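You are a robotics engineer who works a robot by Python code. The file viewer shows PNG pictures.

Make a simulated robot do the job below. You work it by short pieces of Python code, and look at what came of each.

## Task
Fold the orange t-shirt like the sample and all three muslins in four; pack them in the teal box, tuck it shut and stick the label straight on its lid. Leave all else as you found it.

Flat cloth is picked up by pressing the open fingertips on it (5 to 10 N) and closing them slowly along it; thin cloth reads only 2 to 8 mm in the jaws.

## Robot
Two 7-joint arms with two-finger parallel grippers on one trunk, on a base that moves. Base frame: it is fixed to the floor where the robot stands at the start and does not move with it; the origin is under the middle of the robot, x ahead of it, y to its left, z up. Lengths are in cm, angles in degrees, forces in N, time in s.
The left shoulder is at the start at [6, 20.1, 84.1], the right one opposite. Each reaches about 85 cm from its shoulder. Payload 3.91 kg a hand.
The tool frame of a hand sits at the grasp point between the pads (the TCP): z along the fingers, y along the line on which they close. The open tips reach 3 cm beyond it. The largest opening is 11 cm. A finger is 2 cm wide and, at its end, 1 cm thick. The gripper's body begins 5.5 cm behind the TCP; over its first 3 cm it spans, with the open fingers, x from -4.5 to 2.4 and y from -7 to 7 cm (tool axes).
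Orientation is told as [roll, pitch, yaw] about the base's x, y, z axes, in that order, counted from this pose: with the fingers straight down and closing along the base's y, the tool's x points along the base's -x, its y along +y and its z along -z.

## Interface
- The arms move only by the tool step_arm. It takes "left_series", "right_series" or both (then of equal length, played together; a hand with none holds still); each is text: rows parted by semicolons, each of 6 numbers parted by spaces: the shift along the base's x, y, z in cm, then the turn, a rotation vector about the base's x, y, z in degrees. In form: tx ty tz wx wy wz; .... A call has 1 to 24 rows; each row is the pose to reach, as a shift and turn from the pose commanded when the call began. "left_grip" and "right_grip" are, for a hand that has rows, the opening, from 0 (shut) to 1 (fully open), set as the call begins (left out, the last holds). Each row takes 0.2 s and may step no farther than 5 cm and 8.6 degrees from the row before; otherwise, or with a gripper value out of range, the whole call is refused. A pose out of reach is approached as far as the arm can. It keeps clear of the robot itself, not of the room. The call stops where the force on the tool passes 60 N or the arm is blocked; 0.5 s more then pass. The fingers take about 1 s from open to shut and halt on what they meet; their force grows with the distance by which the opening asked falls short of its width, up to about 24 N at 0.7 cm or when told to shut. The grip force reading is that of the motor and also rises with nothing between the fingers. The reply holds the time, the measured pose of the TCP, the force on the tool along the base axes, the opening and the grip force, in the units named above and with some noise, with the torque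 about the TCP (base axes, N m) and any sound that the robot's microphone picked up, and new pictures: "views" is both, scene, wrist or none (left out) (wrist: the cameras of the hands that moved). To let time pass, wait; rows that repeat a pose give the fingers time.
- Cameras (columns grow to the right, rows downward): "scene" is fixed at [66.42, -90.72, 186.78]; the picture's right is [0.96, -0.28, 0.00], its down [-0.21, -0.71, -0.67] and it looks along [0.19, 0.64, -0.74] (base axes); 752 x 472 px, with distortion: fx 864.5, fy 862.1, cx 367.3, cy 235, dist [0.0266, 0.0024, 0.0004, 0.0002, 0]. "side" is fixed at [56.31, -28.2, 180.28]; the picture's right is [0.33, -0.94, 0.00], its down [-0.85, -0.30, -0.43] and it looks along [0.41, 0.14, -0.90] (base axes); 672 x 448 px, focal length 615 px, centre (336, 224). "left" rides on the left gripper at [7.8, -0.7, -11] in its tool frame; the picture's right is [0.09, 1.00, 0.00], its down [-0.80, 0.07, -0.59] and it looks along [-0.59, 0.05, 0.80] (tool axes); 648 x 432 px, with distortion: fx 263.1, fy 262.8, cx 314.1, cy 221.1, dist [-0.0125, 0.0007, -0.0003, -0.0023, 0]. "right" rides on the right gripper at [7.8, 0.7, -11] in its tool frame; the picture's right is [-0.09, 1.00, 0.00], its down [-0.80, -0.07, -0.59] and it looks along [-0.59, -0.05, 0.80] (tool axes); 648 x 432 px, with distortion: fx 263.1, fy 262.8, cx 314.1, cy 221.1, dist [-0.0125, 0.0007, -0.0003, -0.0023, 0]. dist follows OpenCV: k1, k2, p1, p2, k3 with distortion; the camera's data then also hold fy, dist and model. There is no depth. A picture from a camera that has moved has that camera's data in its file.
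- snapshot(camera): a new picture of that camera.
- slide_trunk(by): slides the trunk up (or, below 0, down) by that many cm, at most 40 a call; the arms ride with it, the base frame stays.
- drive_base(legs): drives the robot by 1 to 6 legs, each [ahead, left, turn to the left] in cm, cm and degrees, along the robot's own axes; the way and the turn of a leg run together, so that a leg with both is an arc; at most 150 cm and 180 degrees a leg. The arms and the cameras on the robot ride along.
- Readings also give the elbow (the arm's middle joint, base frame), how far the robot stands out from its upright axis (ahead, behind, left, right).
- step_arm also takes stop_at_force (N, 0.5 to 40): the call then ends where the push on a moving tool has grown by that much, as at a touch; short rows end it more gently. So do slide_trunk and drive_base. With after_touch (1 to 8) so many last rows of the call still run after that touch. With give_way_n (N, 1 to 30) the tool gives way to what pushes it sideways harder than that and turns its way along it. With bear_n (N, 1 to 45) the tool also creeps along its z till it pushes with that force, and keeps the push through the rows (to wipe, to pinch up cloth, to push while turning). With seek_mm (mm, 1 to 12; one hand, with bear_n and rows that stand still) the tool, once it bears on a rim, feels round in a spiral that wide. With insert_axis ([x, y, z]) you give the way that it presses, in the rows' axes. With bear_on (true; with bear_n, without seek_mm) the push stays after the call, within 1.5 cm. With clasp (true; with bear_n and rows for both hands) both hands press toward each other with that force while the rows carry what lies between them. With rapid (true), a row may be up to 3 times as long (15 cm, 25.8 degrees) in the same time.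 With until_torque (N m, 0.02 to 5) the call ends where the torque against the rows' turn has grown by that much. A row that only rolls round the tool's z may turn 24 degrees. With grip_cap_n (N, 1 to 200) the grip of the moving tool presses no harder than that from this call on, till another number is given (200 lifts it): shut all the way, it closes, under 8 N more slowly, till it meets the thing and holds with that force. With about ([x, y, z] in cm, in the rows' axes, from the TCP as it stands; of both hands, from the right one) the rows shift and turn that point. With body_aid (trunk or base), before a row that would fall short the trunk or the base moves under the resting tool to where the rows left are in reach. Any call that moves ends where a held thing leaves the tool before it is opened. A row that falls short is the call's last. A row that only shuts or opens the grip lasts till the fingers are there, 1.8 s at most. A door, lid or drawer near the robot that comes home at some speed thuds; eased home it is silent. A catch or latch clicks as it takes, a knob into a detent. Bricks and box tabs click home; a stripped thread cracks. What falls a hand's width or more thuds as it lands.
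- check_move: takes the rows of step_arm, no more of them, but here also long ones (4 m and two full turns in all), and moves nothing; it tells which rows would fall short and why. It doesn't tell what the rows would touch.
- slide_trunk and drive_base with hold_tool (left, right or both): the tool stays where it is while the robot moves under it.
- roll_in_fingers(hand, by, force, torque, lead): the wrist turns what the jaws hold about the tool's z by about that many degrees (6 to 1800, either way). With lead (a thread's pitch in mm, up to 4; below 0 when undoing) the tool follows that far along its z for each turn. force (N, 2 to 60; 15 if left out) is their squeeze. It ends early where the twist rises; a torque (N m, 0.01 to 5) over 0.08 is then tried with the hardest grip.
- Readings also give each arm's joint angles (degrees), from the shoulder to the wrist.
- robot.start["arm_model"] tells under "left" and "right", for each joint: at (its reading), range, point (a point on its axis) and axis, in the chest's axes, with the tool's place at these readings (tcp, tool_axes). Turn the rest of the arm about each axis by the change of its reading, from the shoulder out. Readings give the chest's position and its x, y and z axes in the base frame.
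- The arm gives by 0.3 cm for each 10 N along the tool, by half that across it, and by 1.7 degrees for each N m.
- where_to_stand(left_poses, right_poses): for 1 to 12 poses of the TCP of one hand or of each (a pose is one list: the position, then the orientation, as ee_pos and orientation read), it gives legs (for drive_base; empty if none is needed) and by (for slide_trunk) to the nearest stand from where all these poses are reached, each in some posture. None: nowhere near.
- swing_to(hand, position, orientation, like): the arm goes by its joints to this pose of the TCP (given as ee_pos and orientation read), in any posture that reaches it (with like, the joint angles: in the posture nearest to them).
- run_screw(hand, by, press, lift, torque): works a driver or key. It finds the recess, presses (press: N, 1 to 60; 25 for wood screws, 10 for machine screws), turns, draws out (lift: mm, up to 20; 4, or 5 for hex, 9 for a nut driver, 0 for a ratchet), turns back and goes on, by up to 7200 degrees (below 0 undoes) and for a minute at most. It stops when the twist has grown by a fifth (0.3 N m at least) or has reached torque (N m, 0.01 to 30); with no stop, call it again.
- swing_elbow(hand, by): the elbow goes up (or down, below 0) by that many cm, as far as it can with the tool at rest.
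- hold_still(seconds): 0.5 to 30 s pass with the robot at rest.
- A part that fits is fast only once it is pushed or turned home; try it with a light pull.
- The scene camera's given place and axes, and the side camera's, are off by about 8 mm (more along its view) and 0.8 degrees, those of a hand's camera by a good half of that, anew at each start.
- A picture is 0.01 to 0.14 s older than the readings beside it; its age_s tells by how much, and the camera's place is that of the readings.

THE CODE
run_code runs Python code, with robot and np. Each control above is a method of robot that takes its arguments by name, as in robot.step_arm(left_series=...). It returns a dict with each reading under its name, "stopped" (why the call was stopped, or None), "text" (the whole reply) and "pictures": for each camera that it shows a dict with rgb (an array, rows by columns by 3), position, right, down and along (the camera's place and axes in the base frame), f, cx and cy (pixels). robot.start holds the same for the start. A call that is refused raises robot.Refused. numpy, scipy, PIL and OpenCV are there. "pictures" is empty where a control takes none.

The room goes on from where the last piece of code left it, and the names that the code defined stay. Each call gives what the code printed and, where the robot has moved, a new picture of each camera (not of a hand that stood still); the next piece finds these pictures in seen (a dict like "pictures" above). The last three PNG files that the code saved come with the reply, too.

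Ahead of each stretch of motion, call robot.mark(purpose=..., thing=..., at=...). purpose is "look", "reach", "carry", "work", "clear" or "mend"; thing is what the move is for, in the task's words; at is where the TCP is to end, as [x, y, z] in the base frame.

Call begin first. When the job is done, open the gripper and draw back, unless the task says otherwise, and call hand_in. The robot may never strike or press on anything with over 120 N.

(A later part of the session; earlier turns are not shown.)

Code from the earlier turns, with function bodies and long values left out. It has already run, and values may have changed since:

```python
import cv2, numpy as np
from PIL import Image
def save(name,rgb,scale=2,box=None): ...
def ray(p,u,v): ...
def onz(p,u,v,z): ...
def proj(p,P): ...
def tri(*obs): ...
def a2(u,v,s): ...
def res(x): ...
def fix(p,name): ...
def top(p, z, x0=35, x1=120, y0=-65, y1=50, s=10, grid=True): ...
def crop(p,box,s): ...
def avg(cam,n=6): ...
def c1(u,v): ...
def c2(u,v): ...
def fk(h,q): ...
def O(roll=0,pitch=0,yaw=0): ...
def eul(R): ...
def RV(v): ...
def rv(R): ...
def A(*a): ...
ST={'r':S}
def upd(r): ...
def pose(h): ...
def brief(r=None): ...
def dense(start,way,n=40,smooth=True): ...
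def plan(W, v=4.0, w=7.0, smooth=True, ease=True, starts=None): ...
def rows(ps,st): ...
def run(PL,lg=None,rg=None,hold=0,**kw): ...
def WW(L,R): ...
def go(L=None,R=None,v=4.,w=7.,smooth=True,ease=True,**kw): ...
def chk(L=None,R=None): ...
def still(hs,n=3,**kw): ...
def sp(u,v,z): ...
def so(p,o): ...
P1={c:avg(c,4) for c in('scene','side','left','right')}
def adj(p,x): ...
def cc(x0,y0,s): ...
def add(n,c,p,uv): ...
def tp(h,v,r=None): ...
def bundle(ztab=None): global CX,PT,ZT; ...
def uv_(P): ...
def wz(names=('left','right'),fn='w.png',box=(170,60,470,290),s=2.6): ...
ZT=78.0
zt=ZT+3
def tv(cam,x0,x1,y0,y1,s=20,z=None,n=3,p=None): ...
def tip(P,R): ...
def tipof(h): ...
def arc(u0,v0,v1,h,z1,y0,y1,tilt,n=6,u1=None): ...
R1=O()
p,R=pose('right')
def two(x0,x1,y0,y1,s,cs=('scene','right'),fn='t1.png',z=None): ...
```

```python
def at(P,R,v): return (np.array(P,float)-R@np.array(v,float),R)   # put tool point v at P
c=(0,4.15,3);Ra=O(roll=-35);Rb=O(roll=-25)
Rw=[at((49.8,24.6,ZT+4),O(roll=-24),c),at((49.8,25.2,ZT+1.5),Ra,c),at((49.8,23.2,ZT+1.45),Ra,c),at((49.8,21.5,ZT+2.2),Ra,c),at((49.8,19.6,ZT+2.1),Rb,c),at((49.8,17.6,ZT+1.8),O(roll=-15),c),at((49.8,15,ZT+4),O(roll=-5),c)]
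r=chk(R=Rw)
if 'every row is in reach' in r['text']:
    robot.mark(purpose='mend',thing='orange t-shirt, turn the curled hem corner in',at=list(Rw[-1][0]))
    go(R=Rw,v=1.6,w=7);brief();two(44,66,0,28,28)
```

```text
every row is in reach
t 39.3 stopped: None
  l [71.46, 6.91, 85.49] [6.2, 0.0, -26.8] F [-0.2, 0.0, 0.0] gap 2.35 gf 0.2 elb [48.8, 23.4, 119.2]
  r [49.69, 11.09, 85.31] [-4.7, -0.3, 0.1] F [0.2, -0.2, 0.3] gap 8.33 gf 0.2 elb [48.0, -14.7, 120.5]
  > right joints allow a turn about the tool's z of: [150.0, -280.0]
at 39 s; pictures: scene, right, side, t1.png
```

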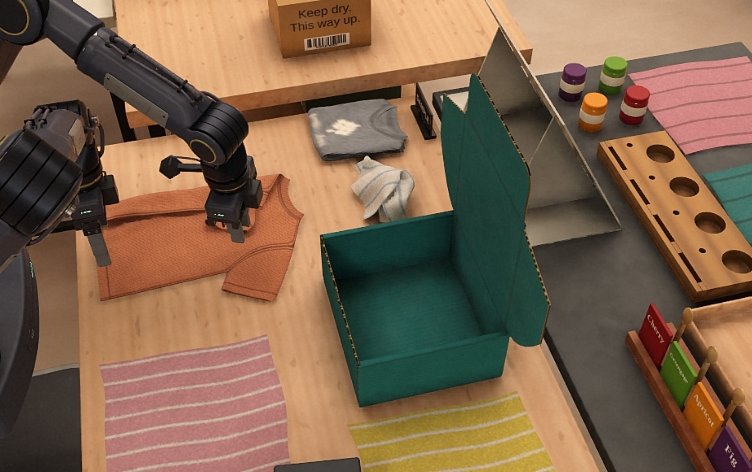

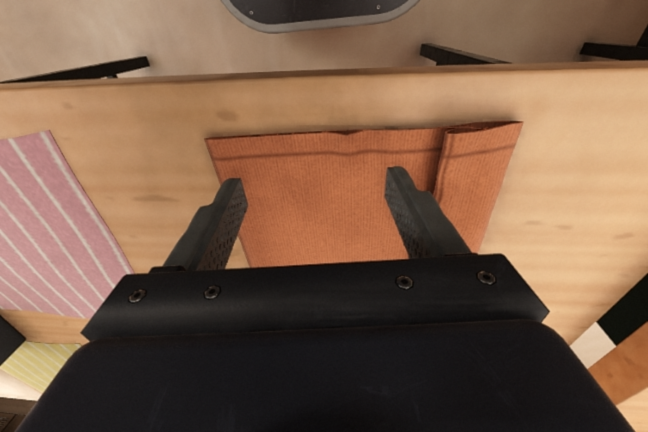

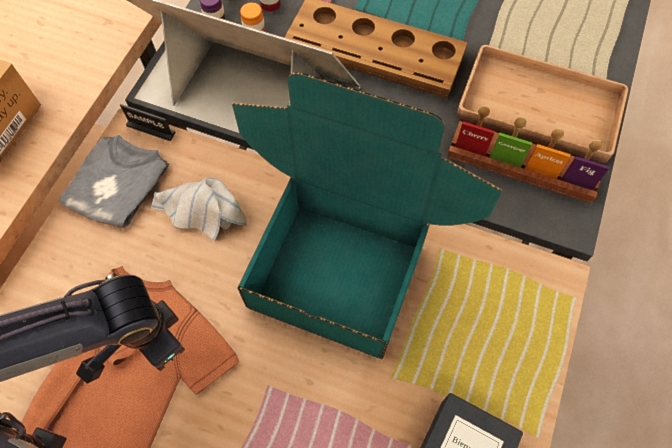

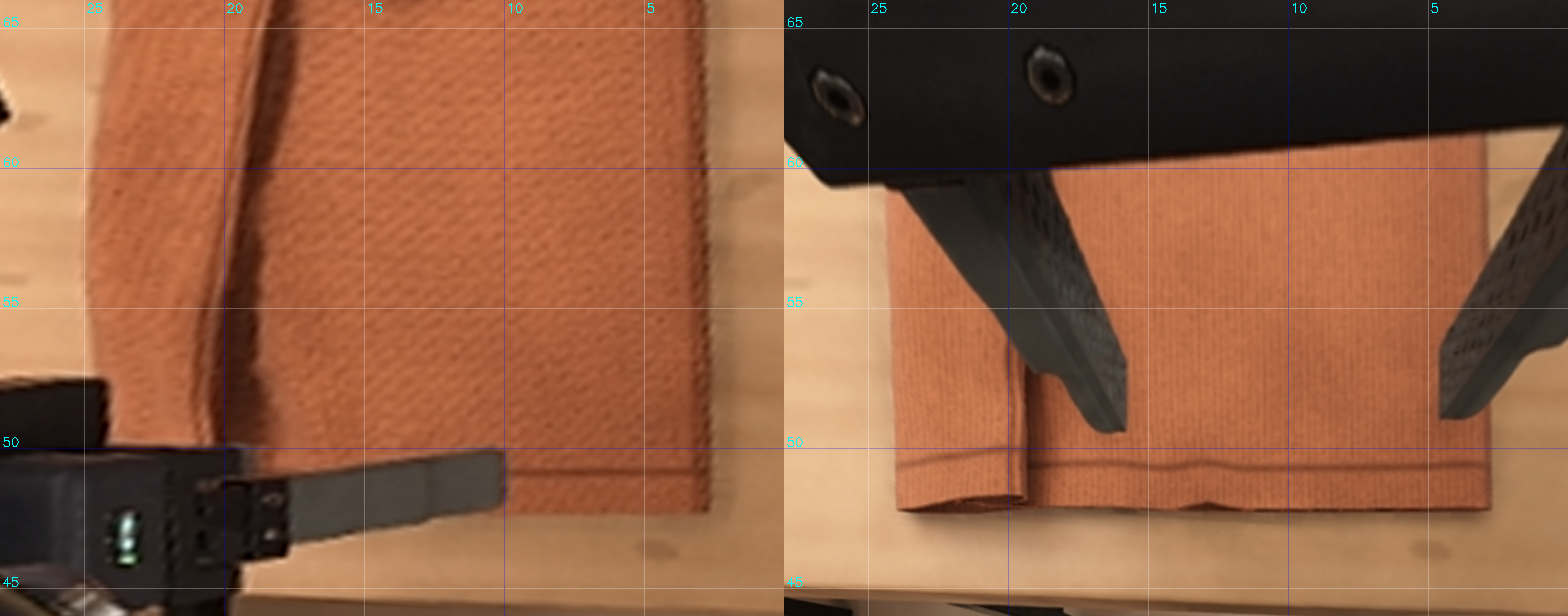

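```python
SO=A(47.65,16.22);SY=0.8;SU=A(np.cos(np.radians(SY)),np.sin(np.radians(SY)));SV=A(-SU[1],SU[0])
a,b=uv_(A(73.8,-5.0)),uv_(A(66.6,-0.4));t=(a-b)/np.linalg.norm(a-b);nrm=A(t[1],-t[0])
gs=2.8;gh=2.4
pS=a-t*3.6-nrm*(0.7+gs/2);yS=SY+np.degrees(np.arctan2(t[1],t[0]));print(pS,yS,nrm)
def OB_(tilt,yaw=90,az=0):   # closing along the fold line; tilt about the fold line (azimuth az)
    return RV((0,0,az))@RV((tilt,0,0))@O(yaw=yaw)
Rh=OB_(40,90,SY);cH=(1,0,2.9)
Lw=[(sp(*pS,zt+4),O(yaw=yS)),(sp(*pS,zt+1.3),O(yaw=yS))]
Rw=[at(sp(1.8,-12.4,ZT+5),Rh,cH),at(sp(1.8,-12.5,ZT+1.3),Rh,cH)]
def arcB(u0,v0,v1,h,z1,t0,t1,c,yaw=90,n=6,z0=.3):
    out=[]
    for k in range(1,n+1):
        s=k/n;cs=(1-np.cos(np.pi*s))/2
        out.append(at(sp(u0,v0+(v1-v0)*cs,ZT+z0+h*np.sin(np.pi*s)+(z1-z0)*cs),OB_(t0+(t1-t0)*s,yaw,SY),c))
    return out
La=arc(pS[0],pS[1],0.5,6,2.4,yS,SY+25,-30);Ra=arcB(1.8,-11.4,-4,3,1.4,40,-55,(.1,0,3.7))
r=chk(Lw+La,Rw+Ra)
if 'every row is in reach' in r['text']:
    robot.mark(purpose='reach',thing='orange t-shirt, right sleeve and hem corner',at=list(Lw[-1][0]))
    go(Lw,Rw,lg=gs,rg=gh,w=8);brief();wz()
```

```text
[ 24.   -17.85] -32.57405713457251 [-0.55 -0.84]
every row is in reach
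t 43.4 stopped: None
  l [71.89, -1.29, 82.31] [0.0, 0.3, -32.5] F [-0.1, 0.0, -0.3] gap 2.86 gf 0.1 elb [51.3, 19.3, 114.5]
  r [49.66, 2.61, 82.06] [0.0, -39.8, 90.3] F [0.2, -0.2, 0.0] gap 2.41 gf 0.1 elb [40.6, -39.4, 105.3]
  > left joints allow a turn about the tool's z of: [200.0, -190.0]
  > right joints allow a turn about the tool's z of: [310.0, -150.0]
at 43 s; pictures: scene, right, left, side, w.png
```

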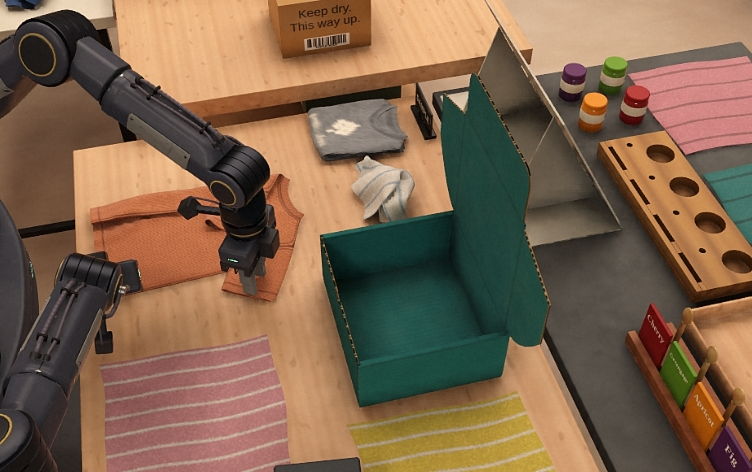

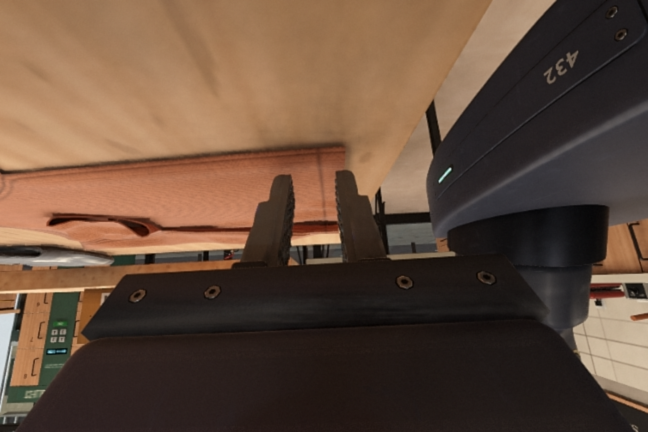

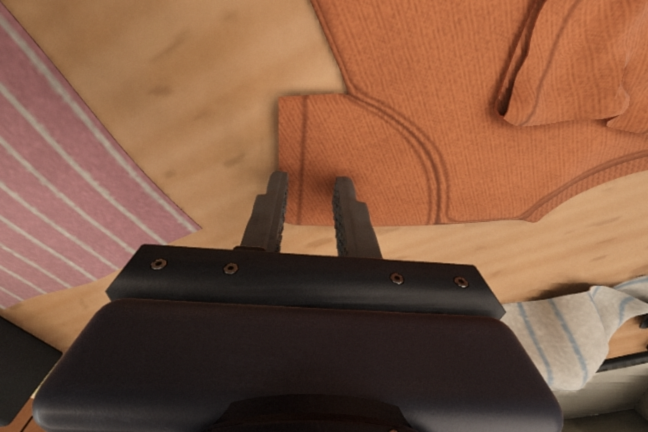

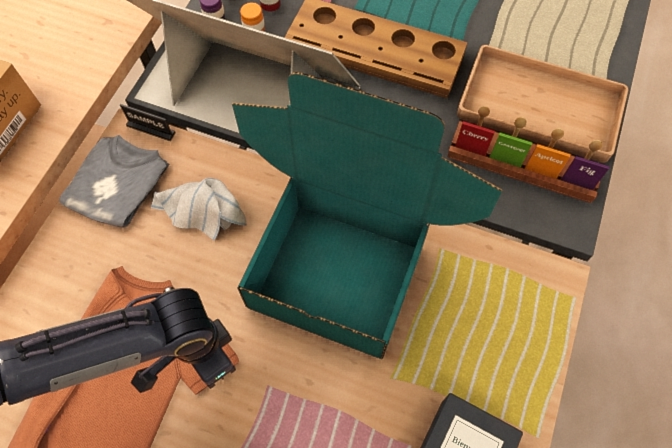

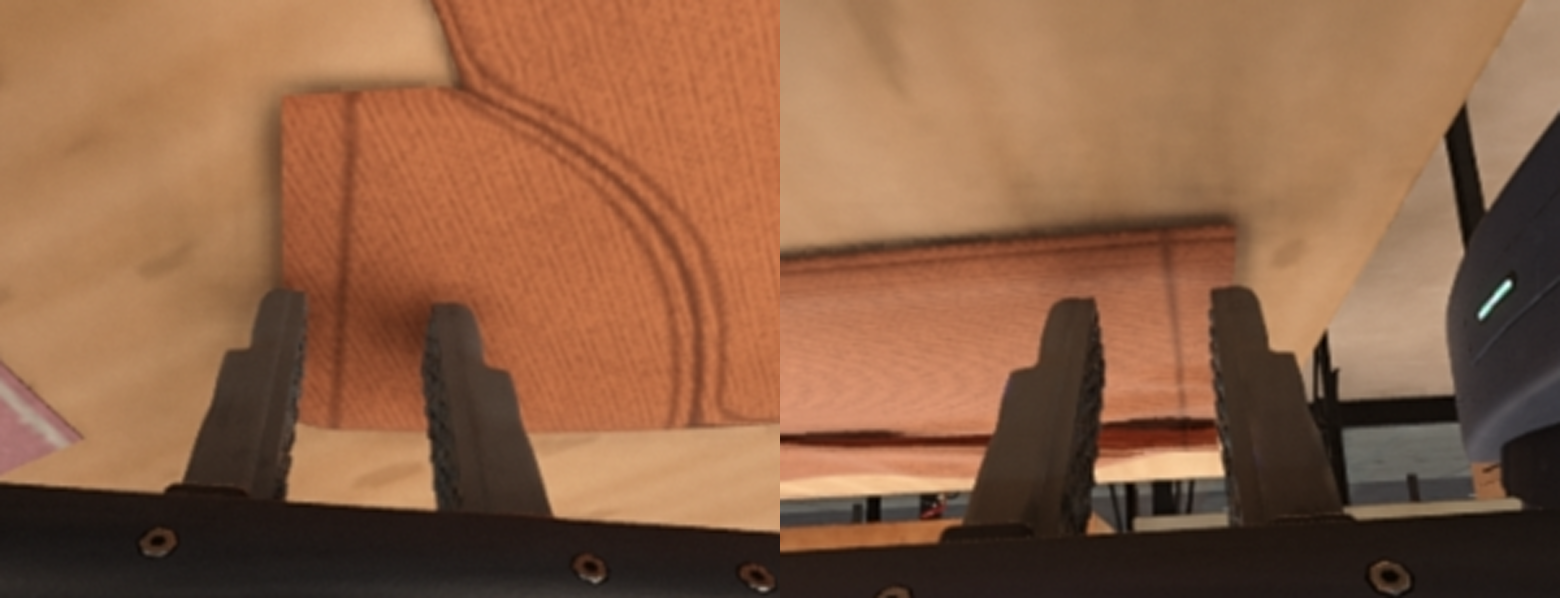

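```python
robot.mark(purpose='reach',thing='orange t-shirt, right sleeve and hem corner',at=list(sp(*pS,81.2)))
go([(sp(*pS,81.5),O(yaw=yS)),(sp(*pS,81.05),O(yaw=yS))],[at(sp(2.0,-12.6,ZT+.6),Rh,cH),at(sp(2.0,-12.6,ZT+.12),Rh,cH)],v=.7,hold=2);brief()
```

```text
t 44.5 stopped: None
  l [71.88, -1.31, 81.27] [0.1, -0.2, -32.5] F [-0.8, 0.5, 4.5] gap 2.86 gf 0.1 elb [51.5, 19.1, 114.2]
  r [49.87, 2.53, 81.12] [0.1, -40.1, 90.8] F [-0.2, -0.7, 8.3] gap 2.41 gf 0.4 elb [40.9, -39.4, 104.6]
  > left joints allow a turn about the tool's z of: [200.0, -190.0]
  > right joints allow a turn about the tool's z of: [320.0, -150.0]
at 45 s; pictures: scene, right, left, side
```

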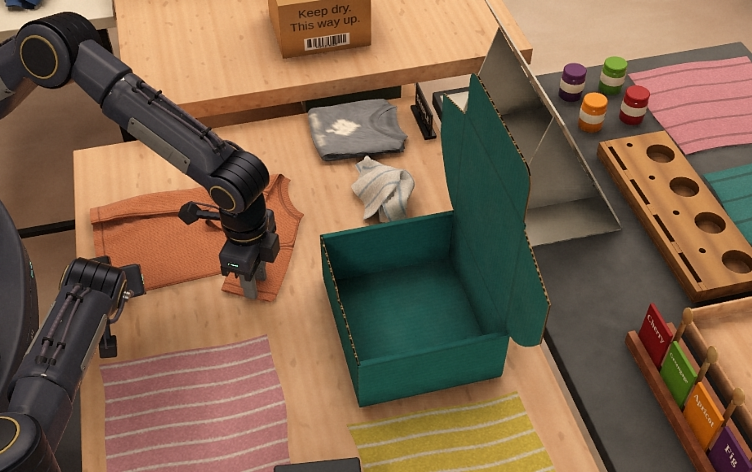

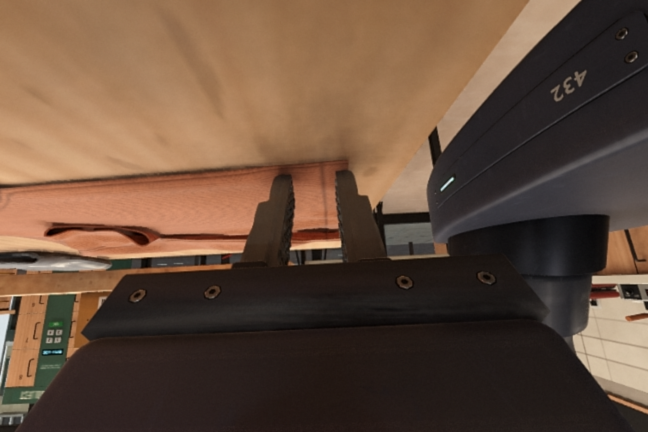

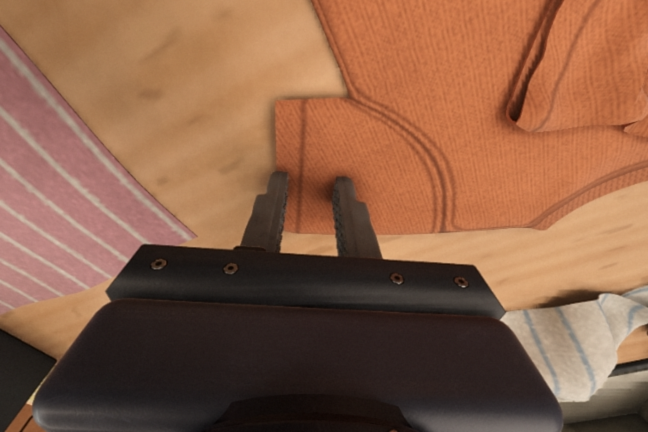

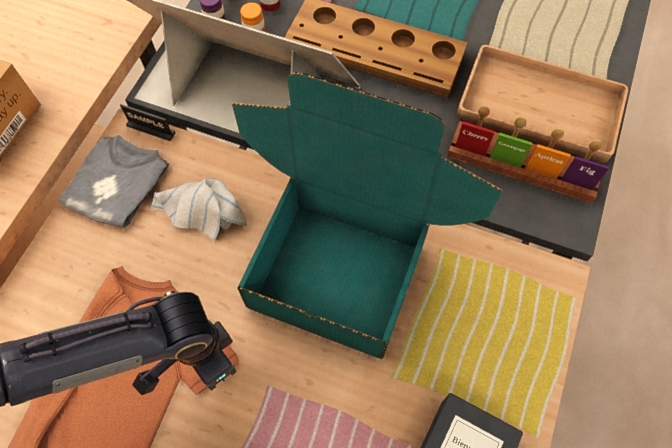

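```python
dn=-(nrm[0]*SU+nrm[1]*SV)*1.2;du=SU*1.0
fr=[0.1,.3,.5,.7,.9,1,1,1]
ls='; '.join('%.3f %.3f -0.08 0 0 0'%(dn[0]*f,dn[1]*f) for f in fr);rs='; '.join('%.3f %.3f 0 0 0 0'%(du[0]*f,du[1]*f) for f in fr)
upd(robot.step_arm(left_series=ls,right_series=rs,left_grip=0,right_grip=0,grip_cap_n=24));brief();wz()
two(44,88,-8,28,21,cs=('scene','side'))
```

```text
t 46.3 stopped: None
  l [72.52, -0.38, 81.26] [-0.1, -0.4, -32.5] F [-1.1, -1.5, 6.1] gap 0.38 gf 23.6 elb [51.7, 19.8, 114.2]
  r [50.78, 2.57, 81.11] [-0.1, -40.4, 91.2] F [-2.3, -0.6, 8.9] gap 0.2 gf 24.2 elb [41.3, -39.4, 104.0]
  > left joints allow a turn about the tool's z of: [200.0, -190.0]
  > right joints allow a turn about the tool's z of: [320.0, -150.0]
at 46 s; pictures: scene, right, left, side, w.png, t1.png
```

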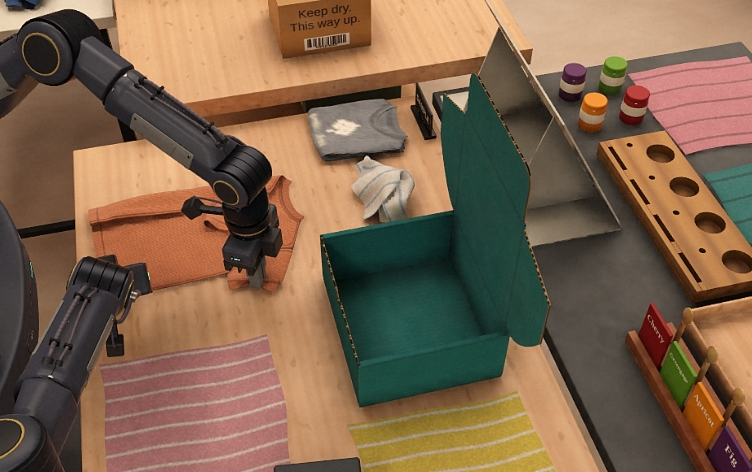

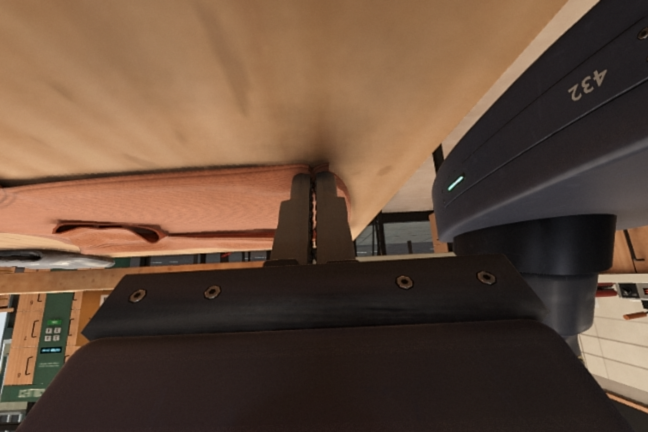

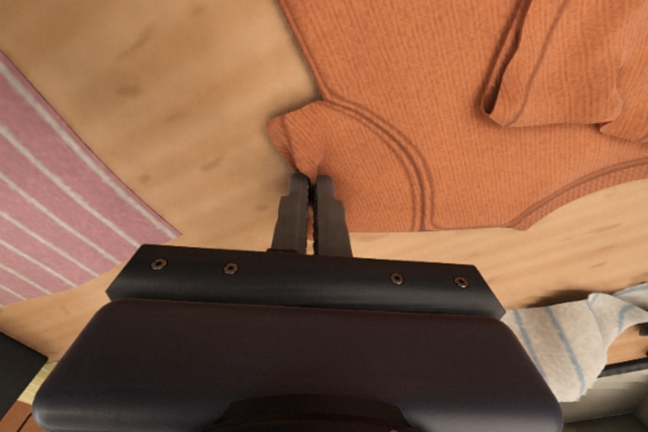

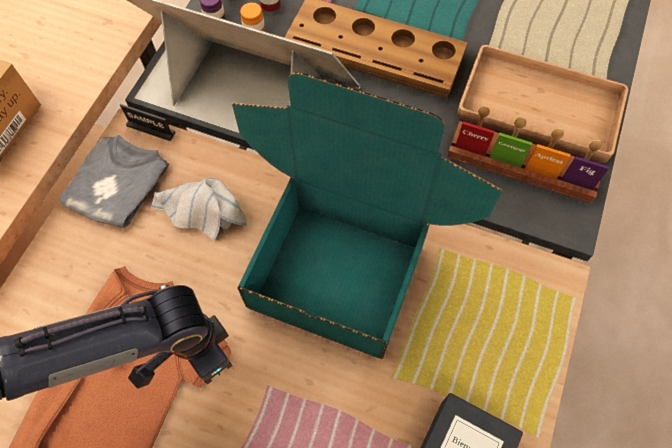

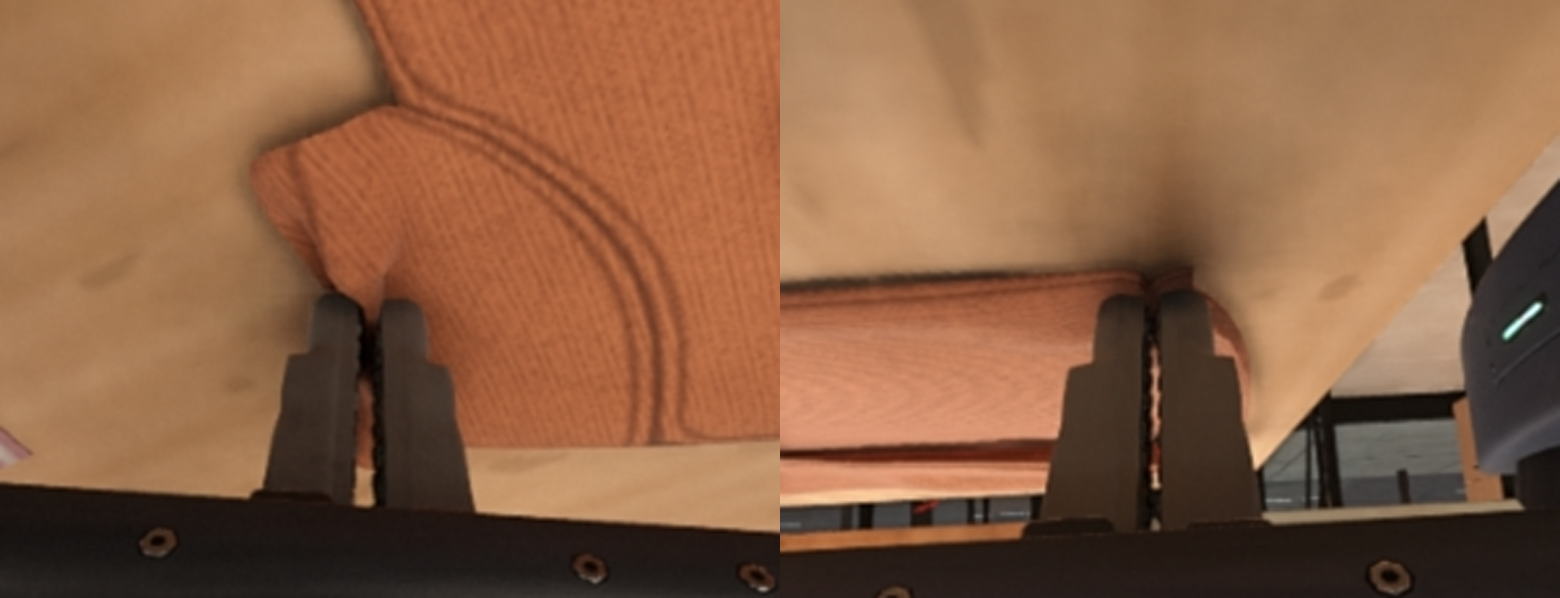

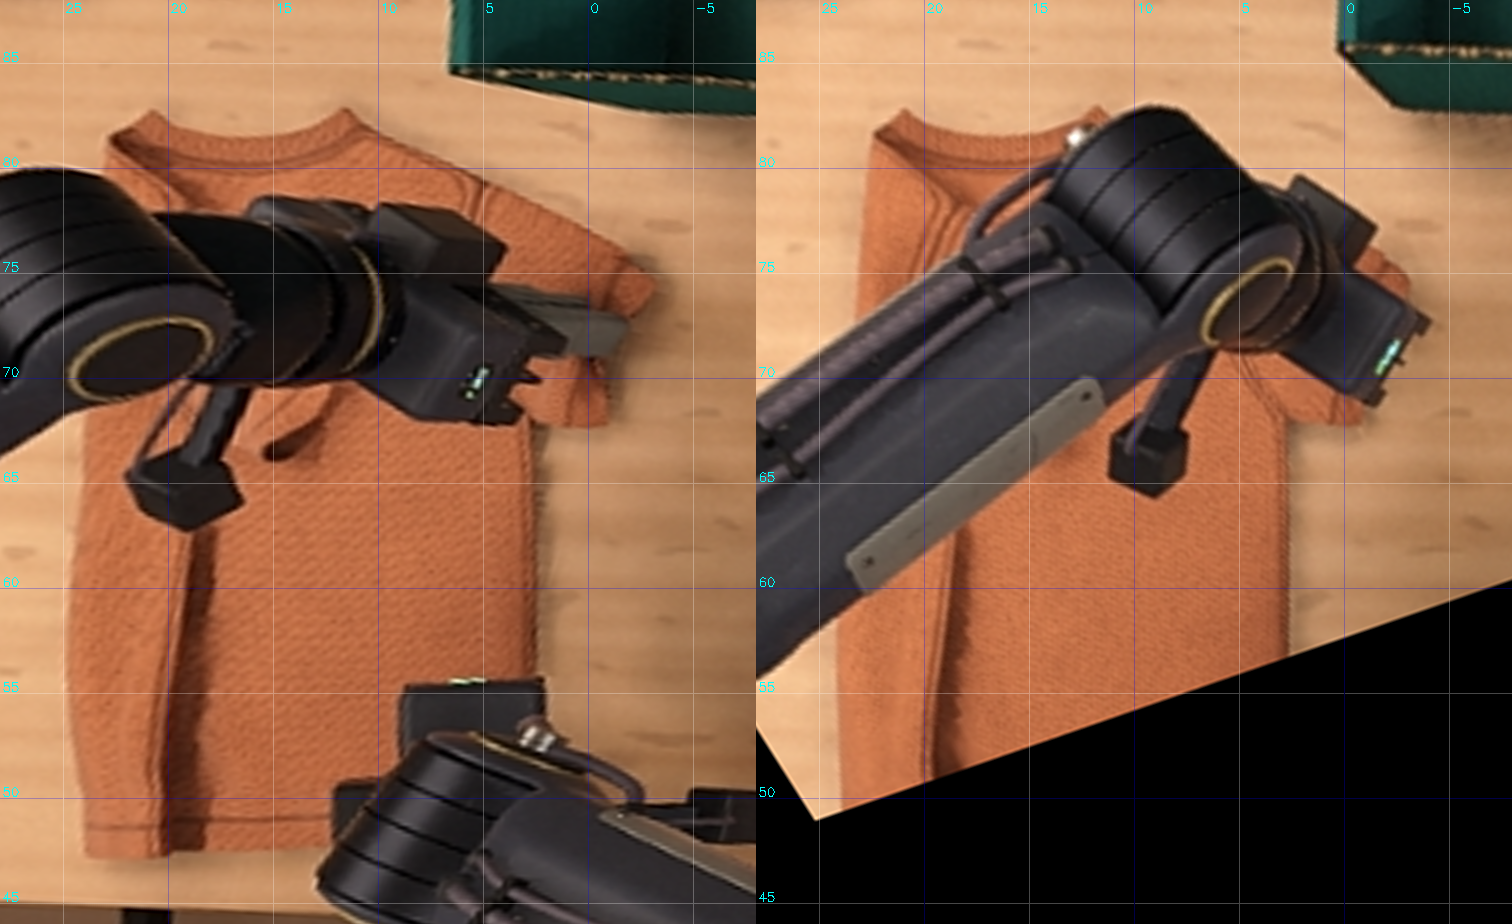

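```python
SO=A(47.3,16.1);SY=0.;SU=A(1,0);SV=A(0,1)
uL,vL=uv_(tipof('left'));uR,vR=uv_(tp('right',(.1,0,3.7)));print(uL,vL,uR,vR)
Lw=arc(uL,vL,0.0,6.3,2.6,-32.5,25,-32,u1=uL+1.1);Rw=arcB(uR,vR,-4.0,3,1.5,40,-55,(.1,0,3.7))
r=chk(Lw,Rw)
if 'every row is in reach' in r['text']:
    robot.mark(purpose='work',thing='orange t-shirt, fold right side in',at=list(Lw[-1][0]))
    go(Lw,Rw,v=2.0,w=7);brief();wz();two(44,88,0,32,22,cs=('scene','side'))
```

```text
25.23485048600307 -16.495669053173962 3.4378303839798363 -11.208487837072823
every row is in reach
t 50.5 stopped: None
  l [72.99, 17.68, 82.82] [-31.8, 0.0, 24.8] F [-0.4, -0.9, -0.3] gap 0.36 gf 24.0 elb [46.9, 39.3, 119.8]
  r [50.79, 15.25, 81.36] [-0.4, 55.2, 89.9] F [-0.1, -0.2, 0.2] gap 0.18 gf 24.4 elb [49.5, 6.7, 111.4]
  > left joints allow a turn about the tool's z of: [240.0, -190.0]
  > right joints allow a turn about the tool's z of: [210.0, -170.0]
at 50 s; pictures: scene, right, left, side, w.png, t1.png
```

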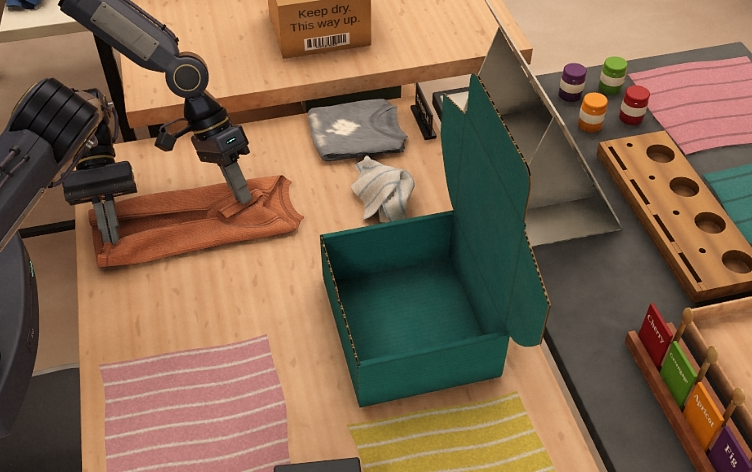

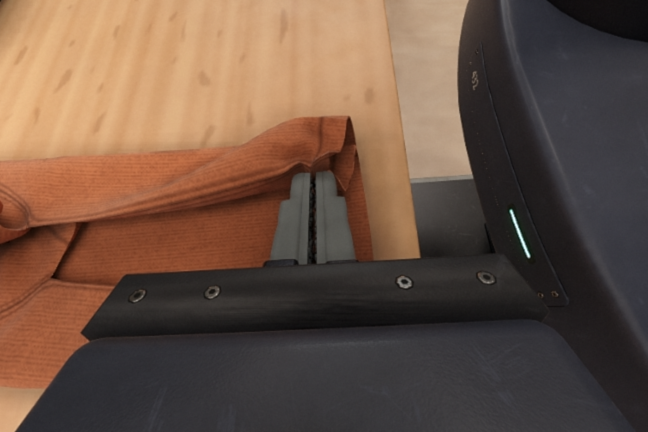

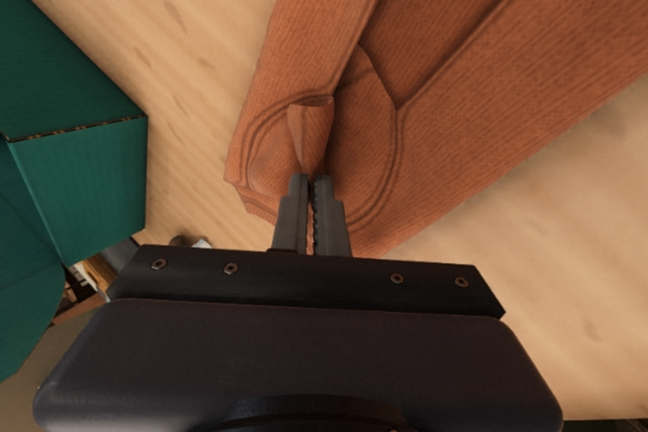

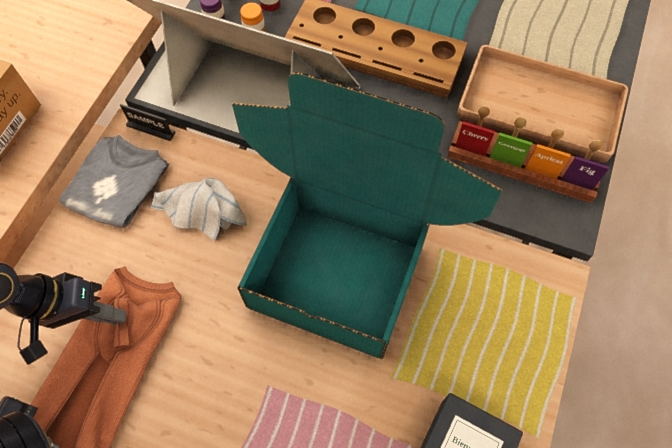

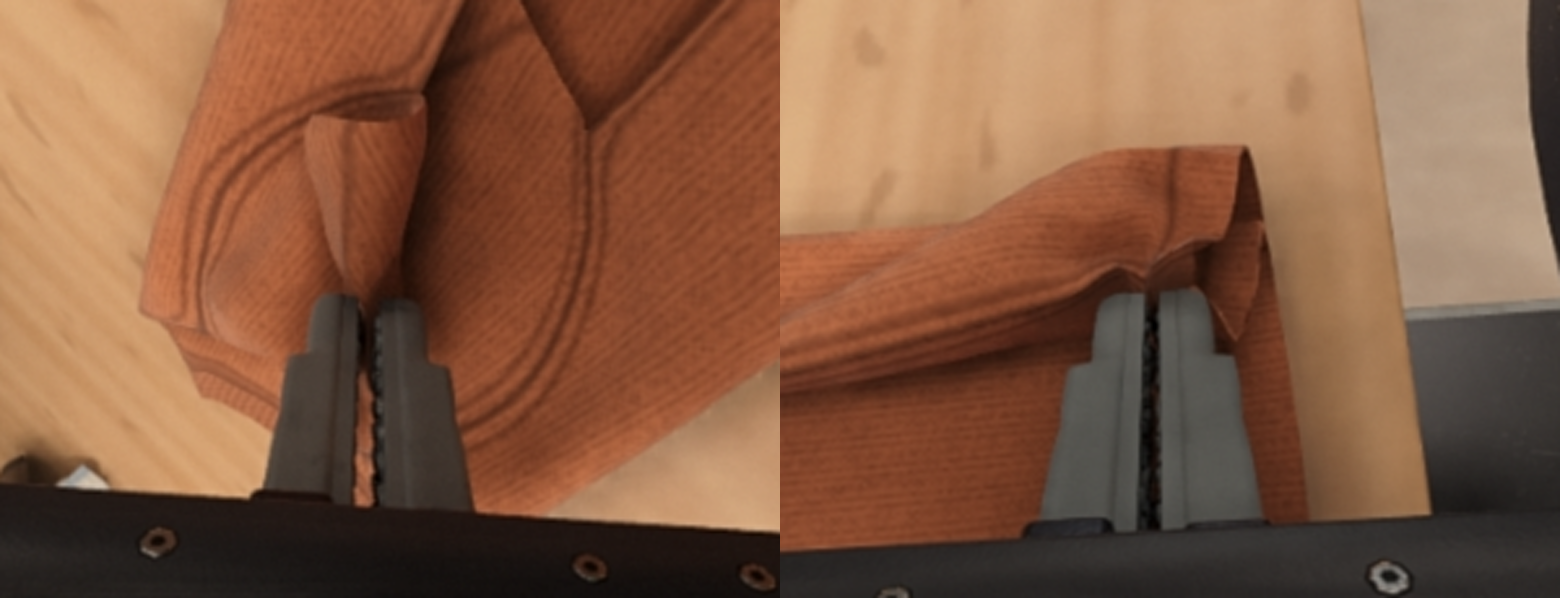

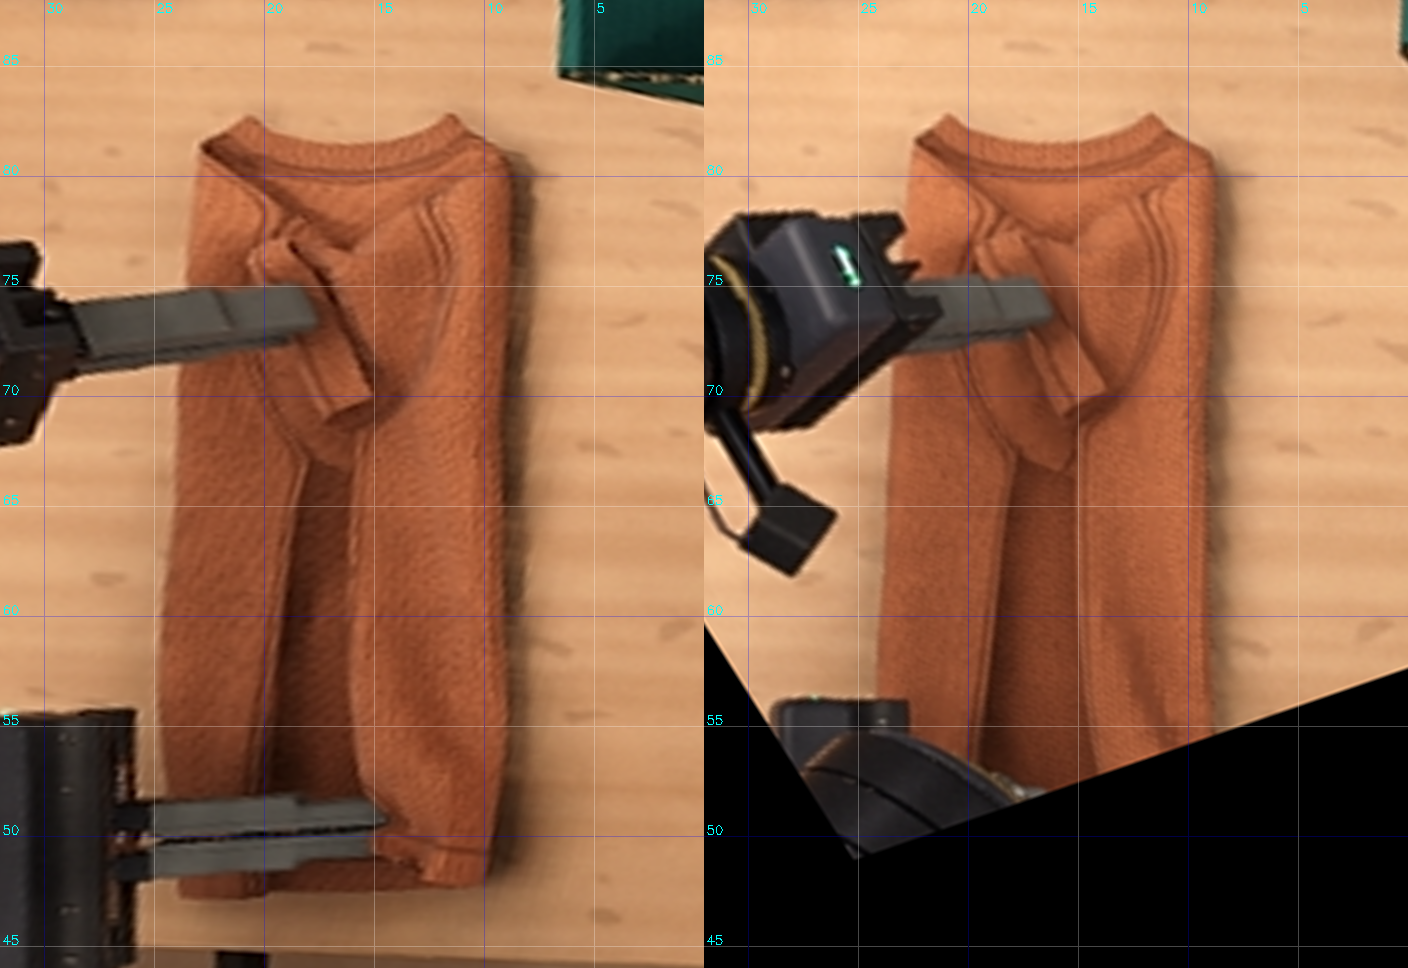

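```python
tL=tipof('left');pR,RR=pose('right');print(tL)
robot.mark(purpose='clear',thing='orange t-shirt',at=list(tL+A(-2,8,6)))
pL,RL=pose('left')
go([(pL+A(-.2,.5,.3),RL)],[(pR+A(-.3,.2,.2),RR)],lg=2.4,rg=3.0,grip_cap_n=200,hold=2)
tL=tipof('left')
Lw=[tip(tL+A(-.8,2.2,-.15),O(roll=-20,yaw=25)),tip(tL+A(-1.8,5,-.2),O(roll=-14,yaw=25)),tip(tL+A(-3,7.5,4),O(roll=-6,yaw=25))]
Rw=[(pR+A(-.3,1.2,1.0),RR),(pR+A(-.3,2,3.5),OB_(-48)),(pR+A(-.5,0,6.5),OB_(-35))]
go(Lw,Rw,v=1.6,w=6);brief();wz(box=(120,20,480,280),s=2.1);two(44,88,0,32,22,cs=('scene','side'))
```

```text
[73.65 16.24 80.27]
t 53.7 stopped: None
  l [70.35, 24.51, 87.58] [-6.1, 0.1, 25.1] F [0.1, -0.2, -0.4] gap 2.37 gf 0.0 elb [43.5, 34.7, 123.7]
  r [50.26, 15.21, 87.89] [0.1, 35.0, 90.0] F [-0.3, 0.0, 0.1] gap 2.98 gf 0.0 elb [45.6, 0.3, 120.5]
  > left joints allow a turn about the tool's z of: [240.0, -160.0]
  > right joints allow a turn about the tool's z of: [230.0, -180.0]
at 54 s; pictures: scene, right, left, side, w.png, t1.png
```

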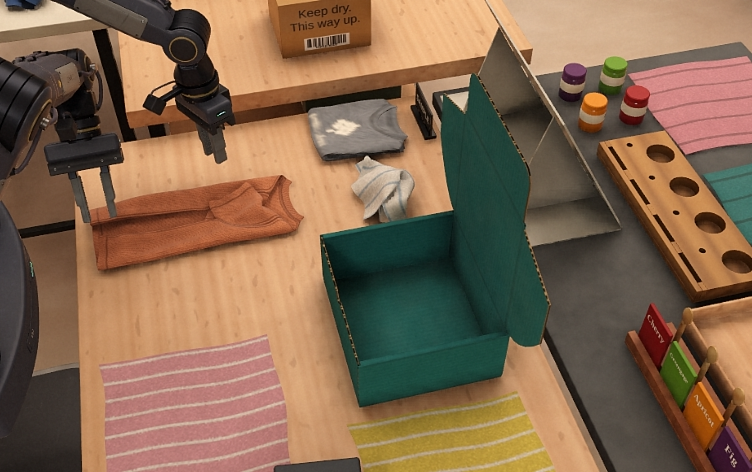

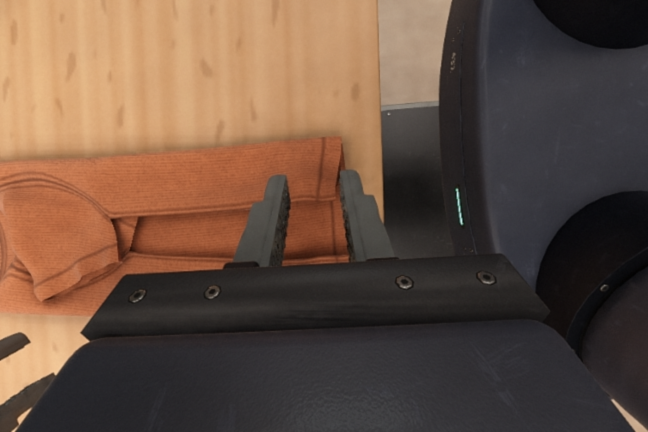

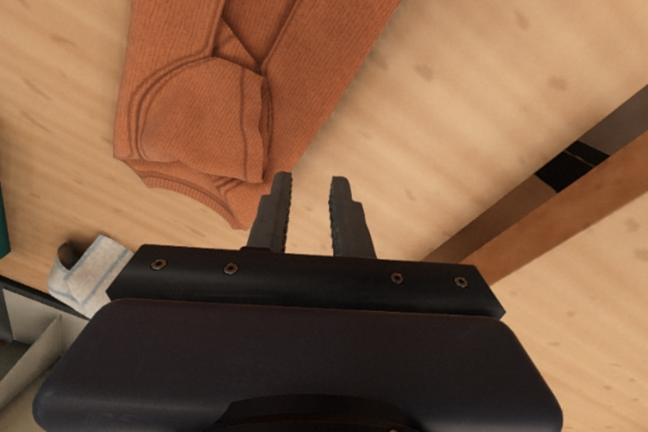

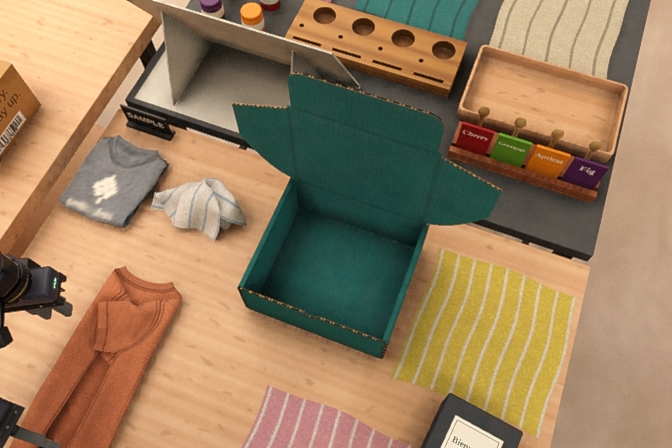

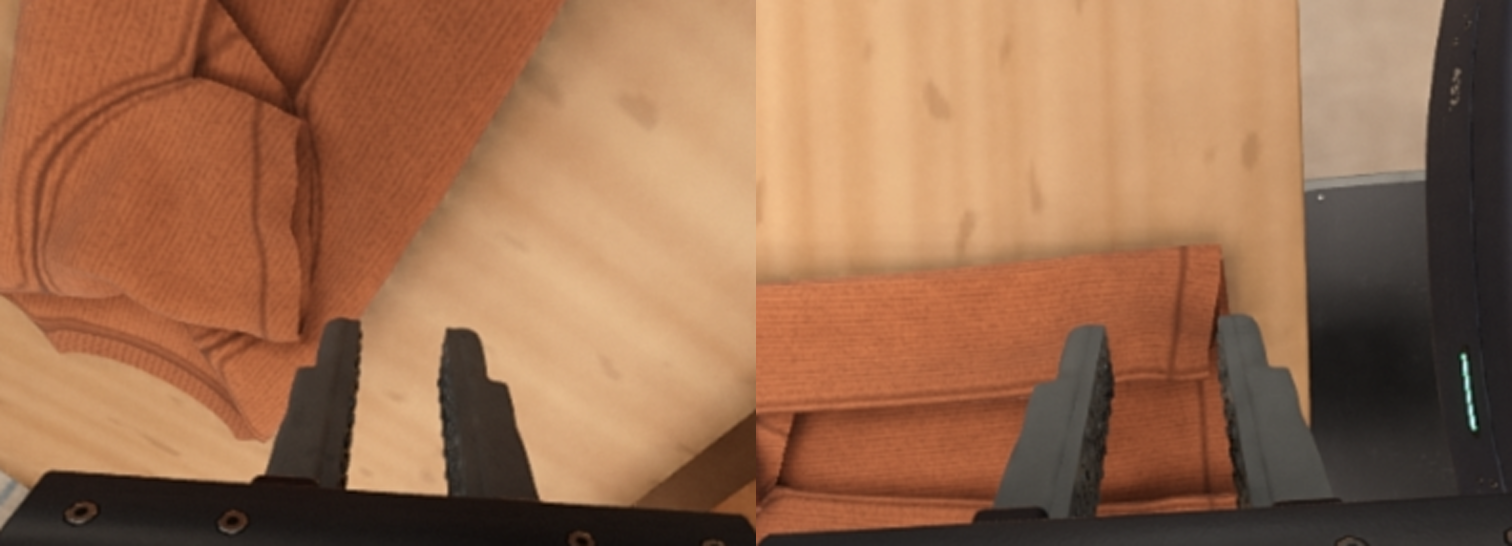

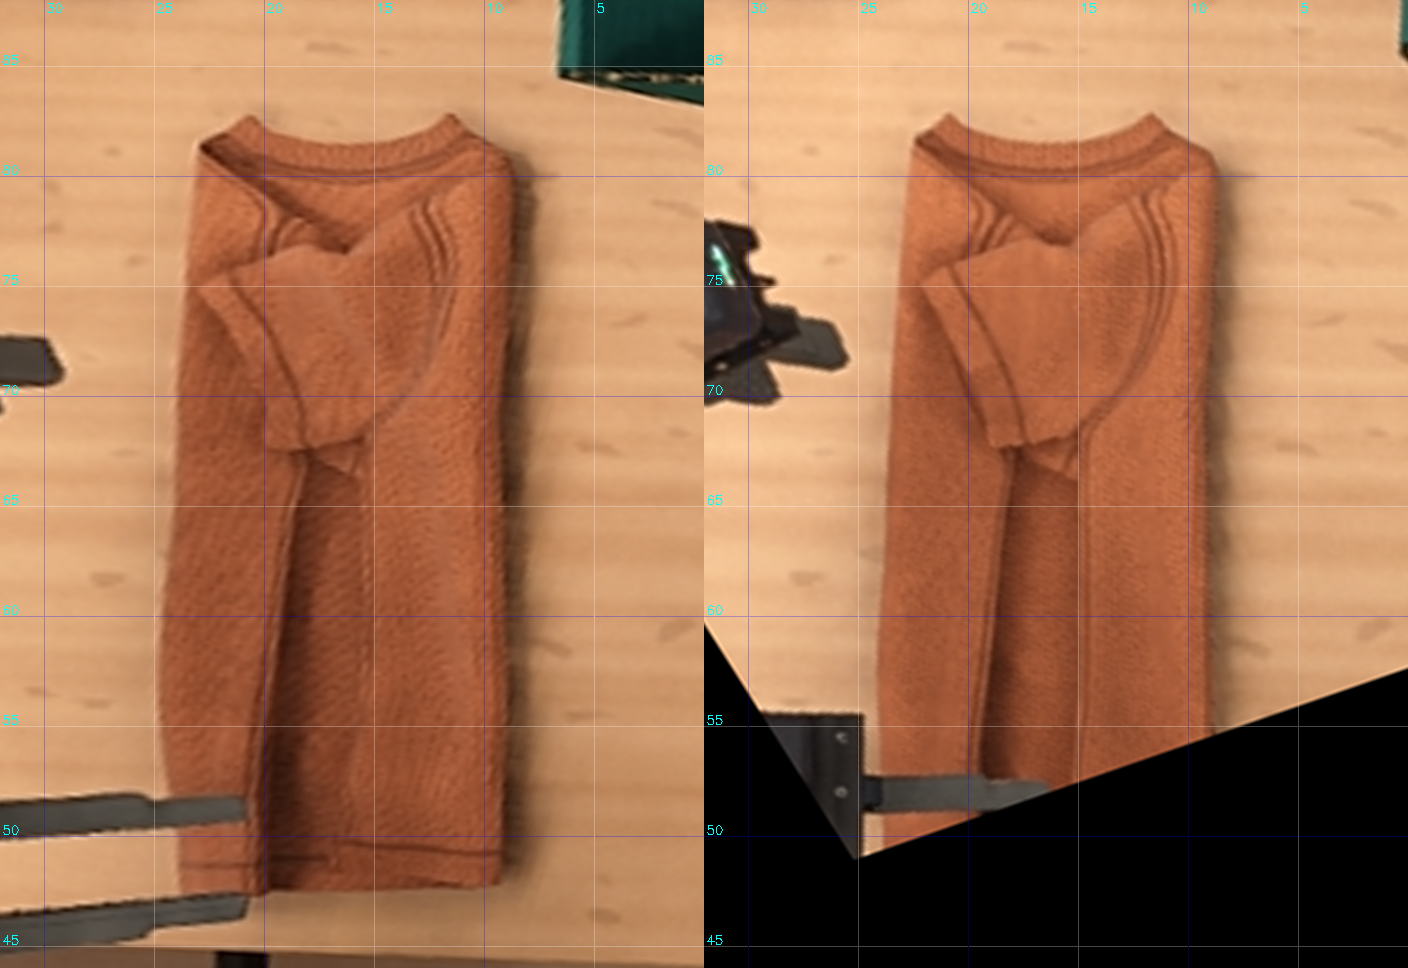

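```python
def tool_cam(h):
    p=P1[h];return p
r0=ST['r']
pr=avg('right',2);pp,RR=pose('right')
CT={'right':(RR.T@(pr['position']-pp),RR.T@np.stack([pr['right'],pr['down'],pr['along']],1))}
pl=avg('left',2);pp2,RL=pose('left');CT['left']=(RL.T@(pl['position']-pp2),RL.T@np.stack([pl['right'],pl['down'],pl['along']],1))
def camat(h,pos,R):
    q=dict(P1[h]);q['position']=np.array(pos)+R@CT[h][0];q['right'],q['down'],q['along']=(R@CT[h][1]).T;return fix(q,h)
ca=camat('right',(49.87,2.53,81.12),O(.1,-40.1,90.8));cb=camat('right',(50.79,15.25,81.36),O(-.4,55.2,89.9));c3=fix(pr,'right')
print('LED',tri((ca,448,183),(cb,519,233),(c3,460,207)))
print('432',tri((ca,572,86),(cb,476,80),(c3,454,62)))
for c,uv in((ca,(427,195)),(cb,(458,90)),(c3,(440,130))):
    o,d=ray(c,*uv);print(o,d,[o+d*t for t in(15,20,25,30)])
print(ST['r']['text'])
Image.fromarray(cv2.resize(pr['rgb'],None,fx=2,fy=2)).save('c1.png')
```

```text
LED (array([36.65, 15.57, 75.33]), [0.25, 0.16, 0.11])
432 (array([36.41,  1.72, 75.38]), [0.3, 0.16, 0.15])
[ 49.39 -10.38  84.65] [-0.37  0.89 -0.28] [array([43.92,  2.96, 80.5 ]), array([42.09,  7.4 , 79.12]), array([40.27, 11.85, 77.73]), array([38.44, 16.29, 76.35])]
[50.05 19.96 93.87] [-0.42 -0.62 -0.66] [array([43.73, 10.69, 83.9 ]), array([41.63,  7.61, 80.58]), array([39.52,  4.52, 77.26]), array([37.42,  1.43, 73.94])]
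[ 49.6   15.31 101.26] [-0.39 -0.25 -0.89] [array([43.77, 11.62, 87.95]), array([41.82, 10.39, 83.51]), array([39.87,  9.16, 79.07]), array([37.93,  7.93, 74.63])]
clock: 53.7
left_ee_pos: [70.35, 24.51, 87.58]
left_orientation: [-6.1, 0.1, 25.1]
left_force: [0.1, -0.2, -0.4]
left_wrist_torque: [0.03, 0.01, 0.0]
left_finger_gap: 2.37
left_finger_force: 0.0
left_joint angles: [-13.9, 34.8, -6.9, 89.8, -13.1, 55.8, 40.0]
left_elbow: [43.5, 34.7, 123.7]
right_ee_pos: [50.26, 15.21, 87.89]
right_orientation: [0.1, 35.0, 90.0]
right_force: [-0.3, 0.0, 0.1]
right_wrist_torque: [0.1, -0.06, 0.02]
right_finger_gap: 2.98
right_finger_force: 0.0
right_joint angles: [-42.3, 55.6, 21.4, 89.6, -38.6, 94.4, -8.3]
right_elbow: [45.6, 0.3, 120.5]
left joints allow a turn about the tool's z of: [240.0, -160.0]
right joints allow a turn about the tool's z of: [230.0, -180.0]
trunk travel left (down, up): [-40.5, 18.5]
robot x, y, heading: [19.43, 9.38, 0.3]
stands out: [56.0, 29.0, 32.0, 30.0]
chest position: [19.1, 9.34, 96.06]
chest axes: [[1.0, 0.0037, -0.002], [-0.0037, 1.0, -0.0007], [0.002, 0.0007, 1.0]]
at 54 s; pictures: c1.png
```

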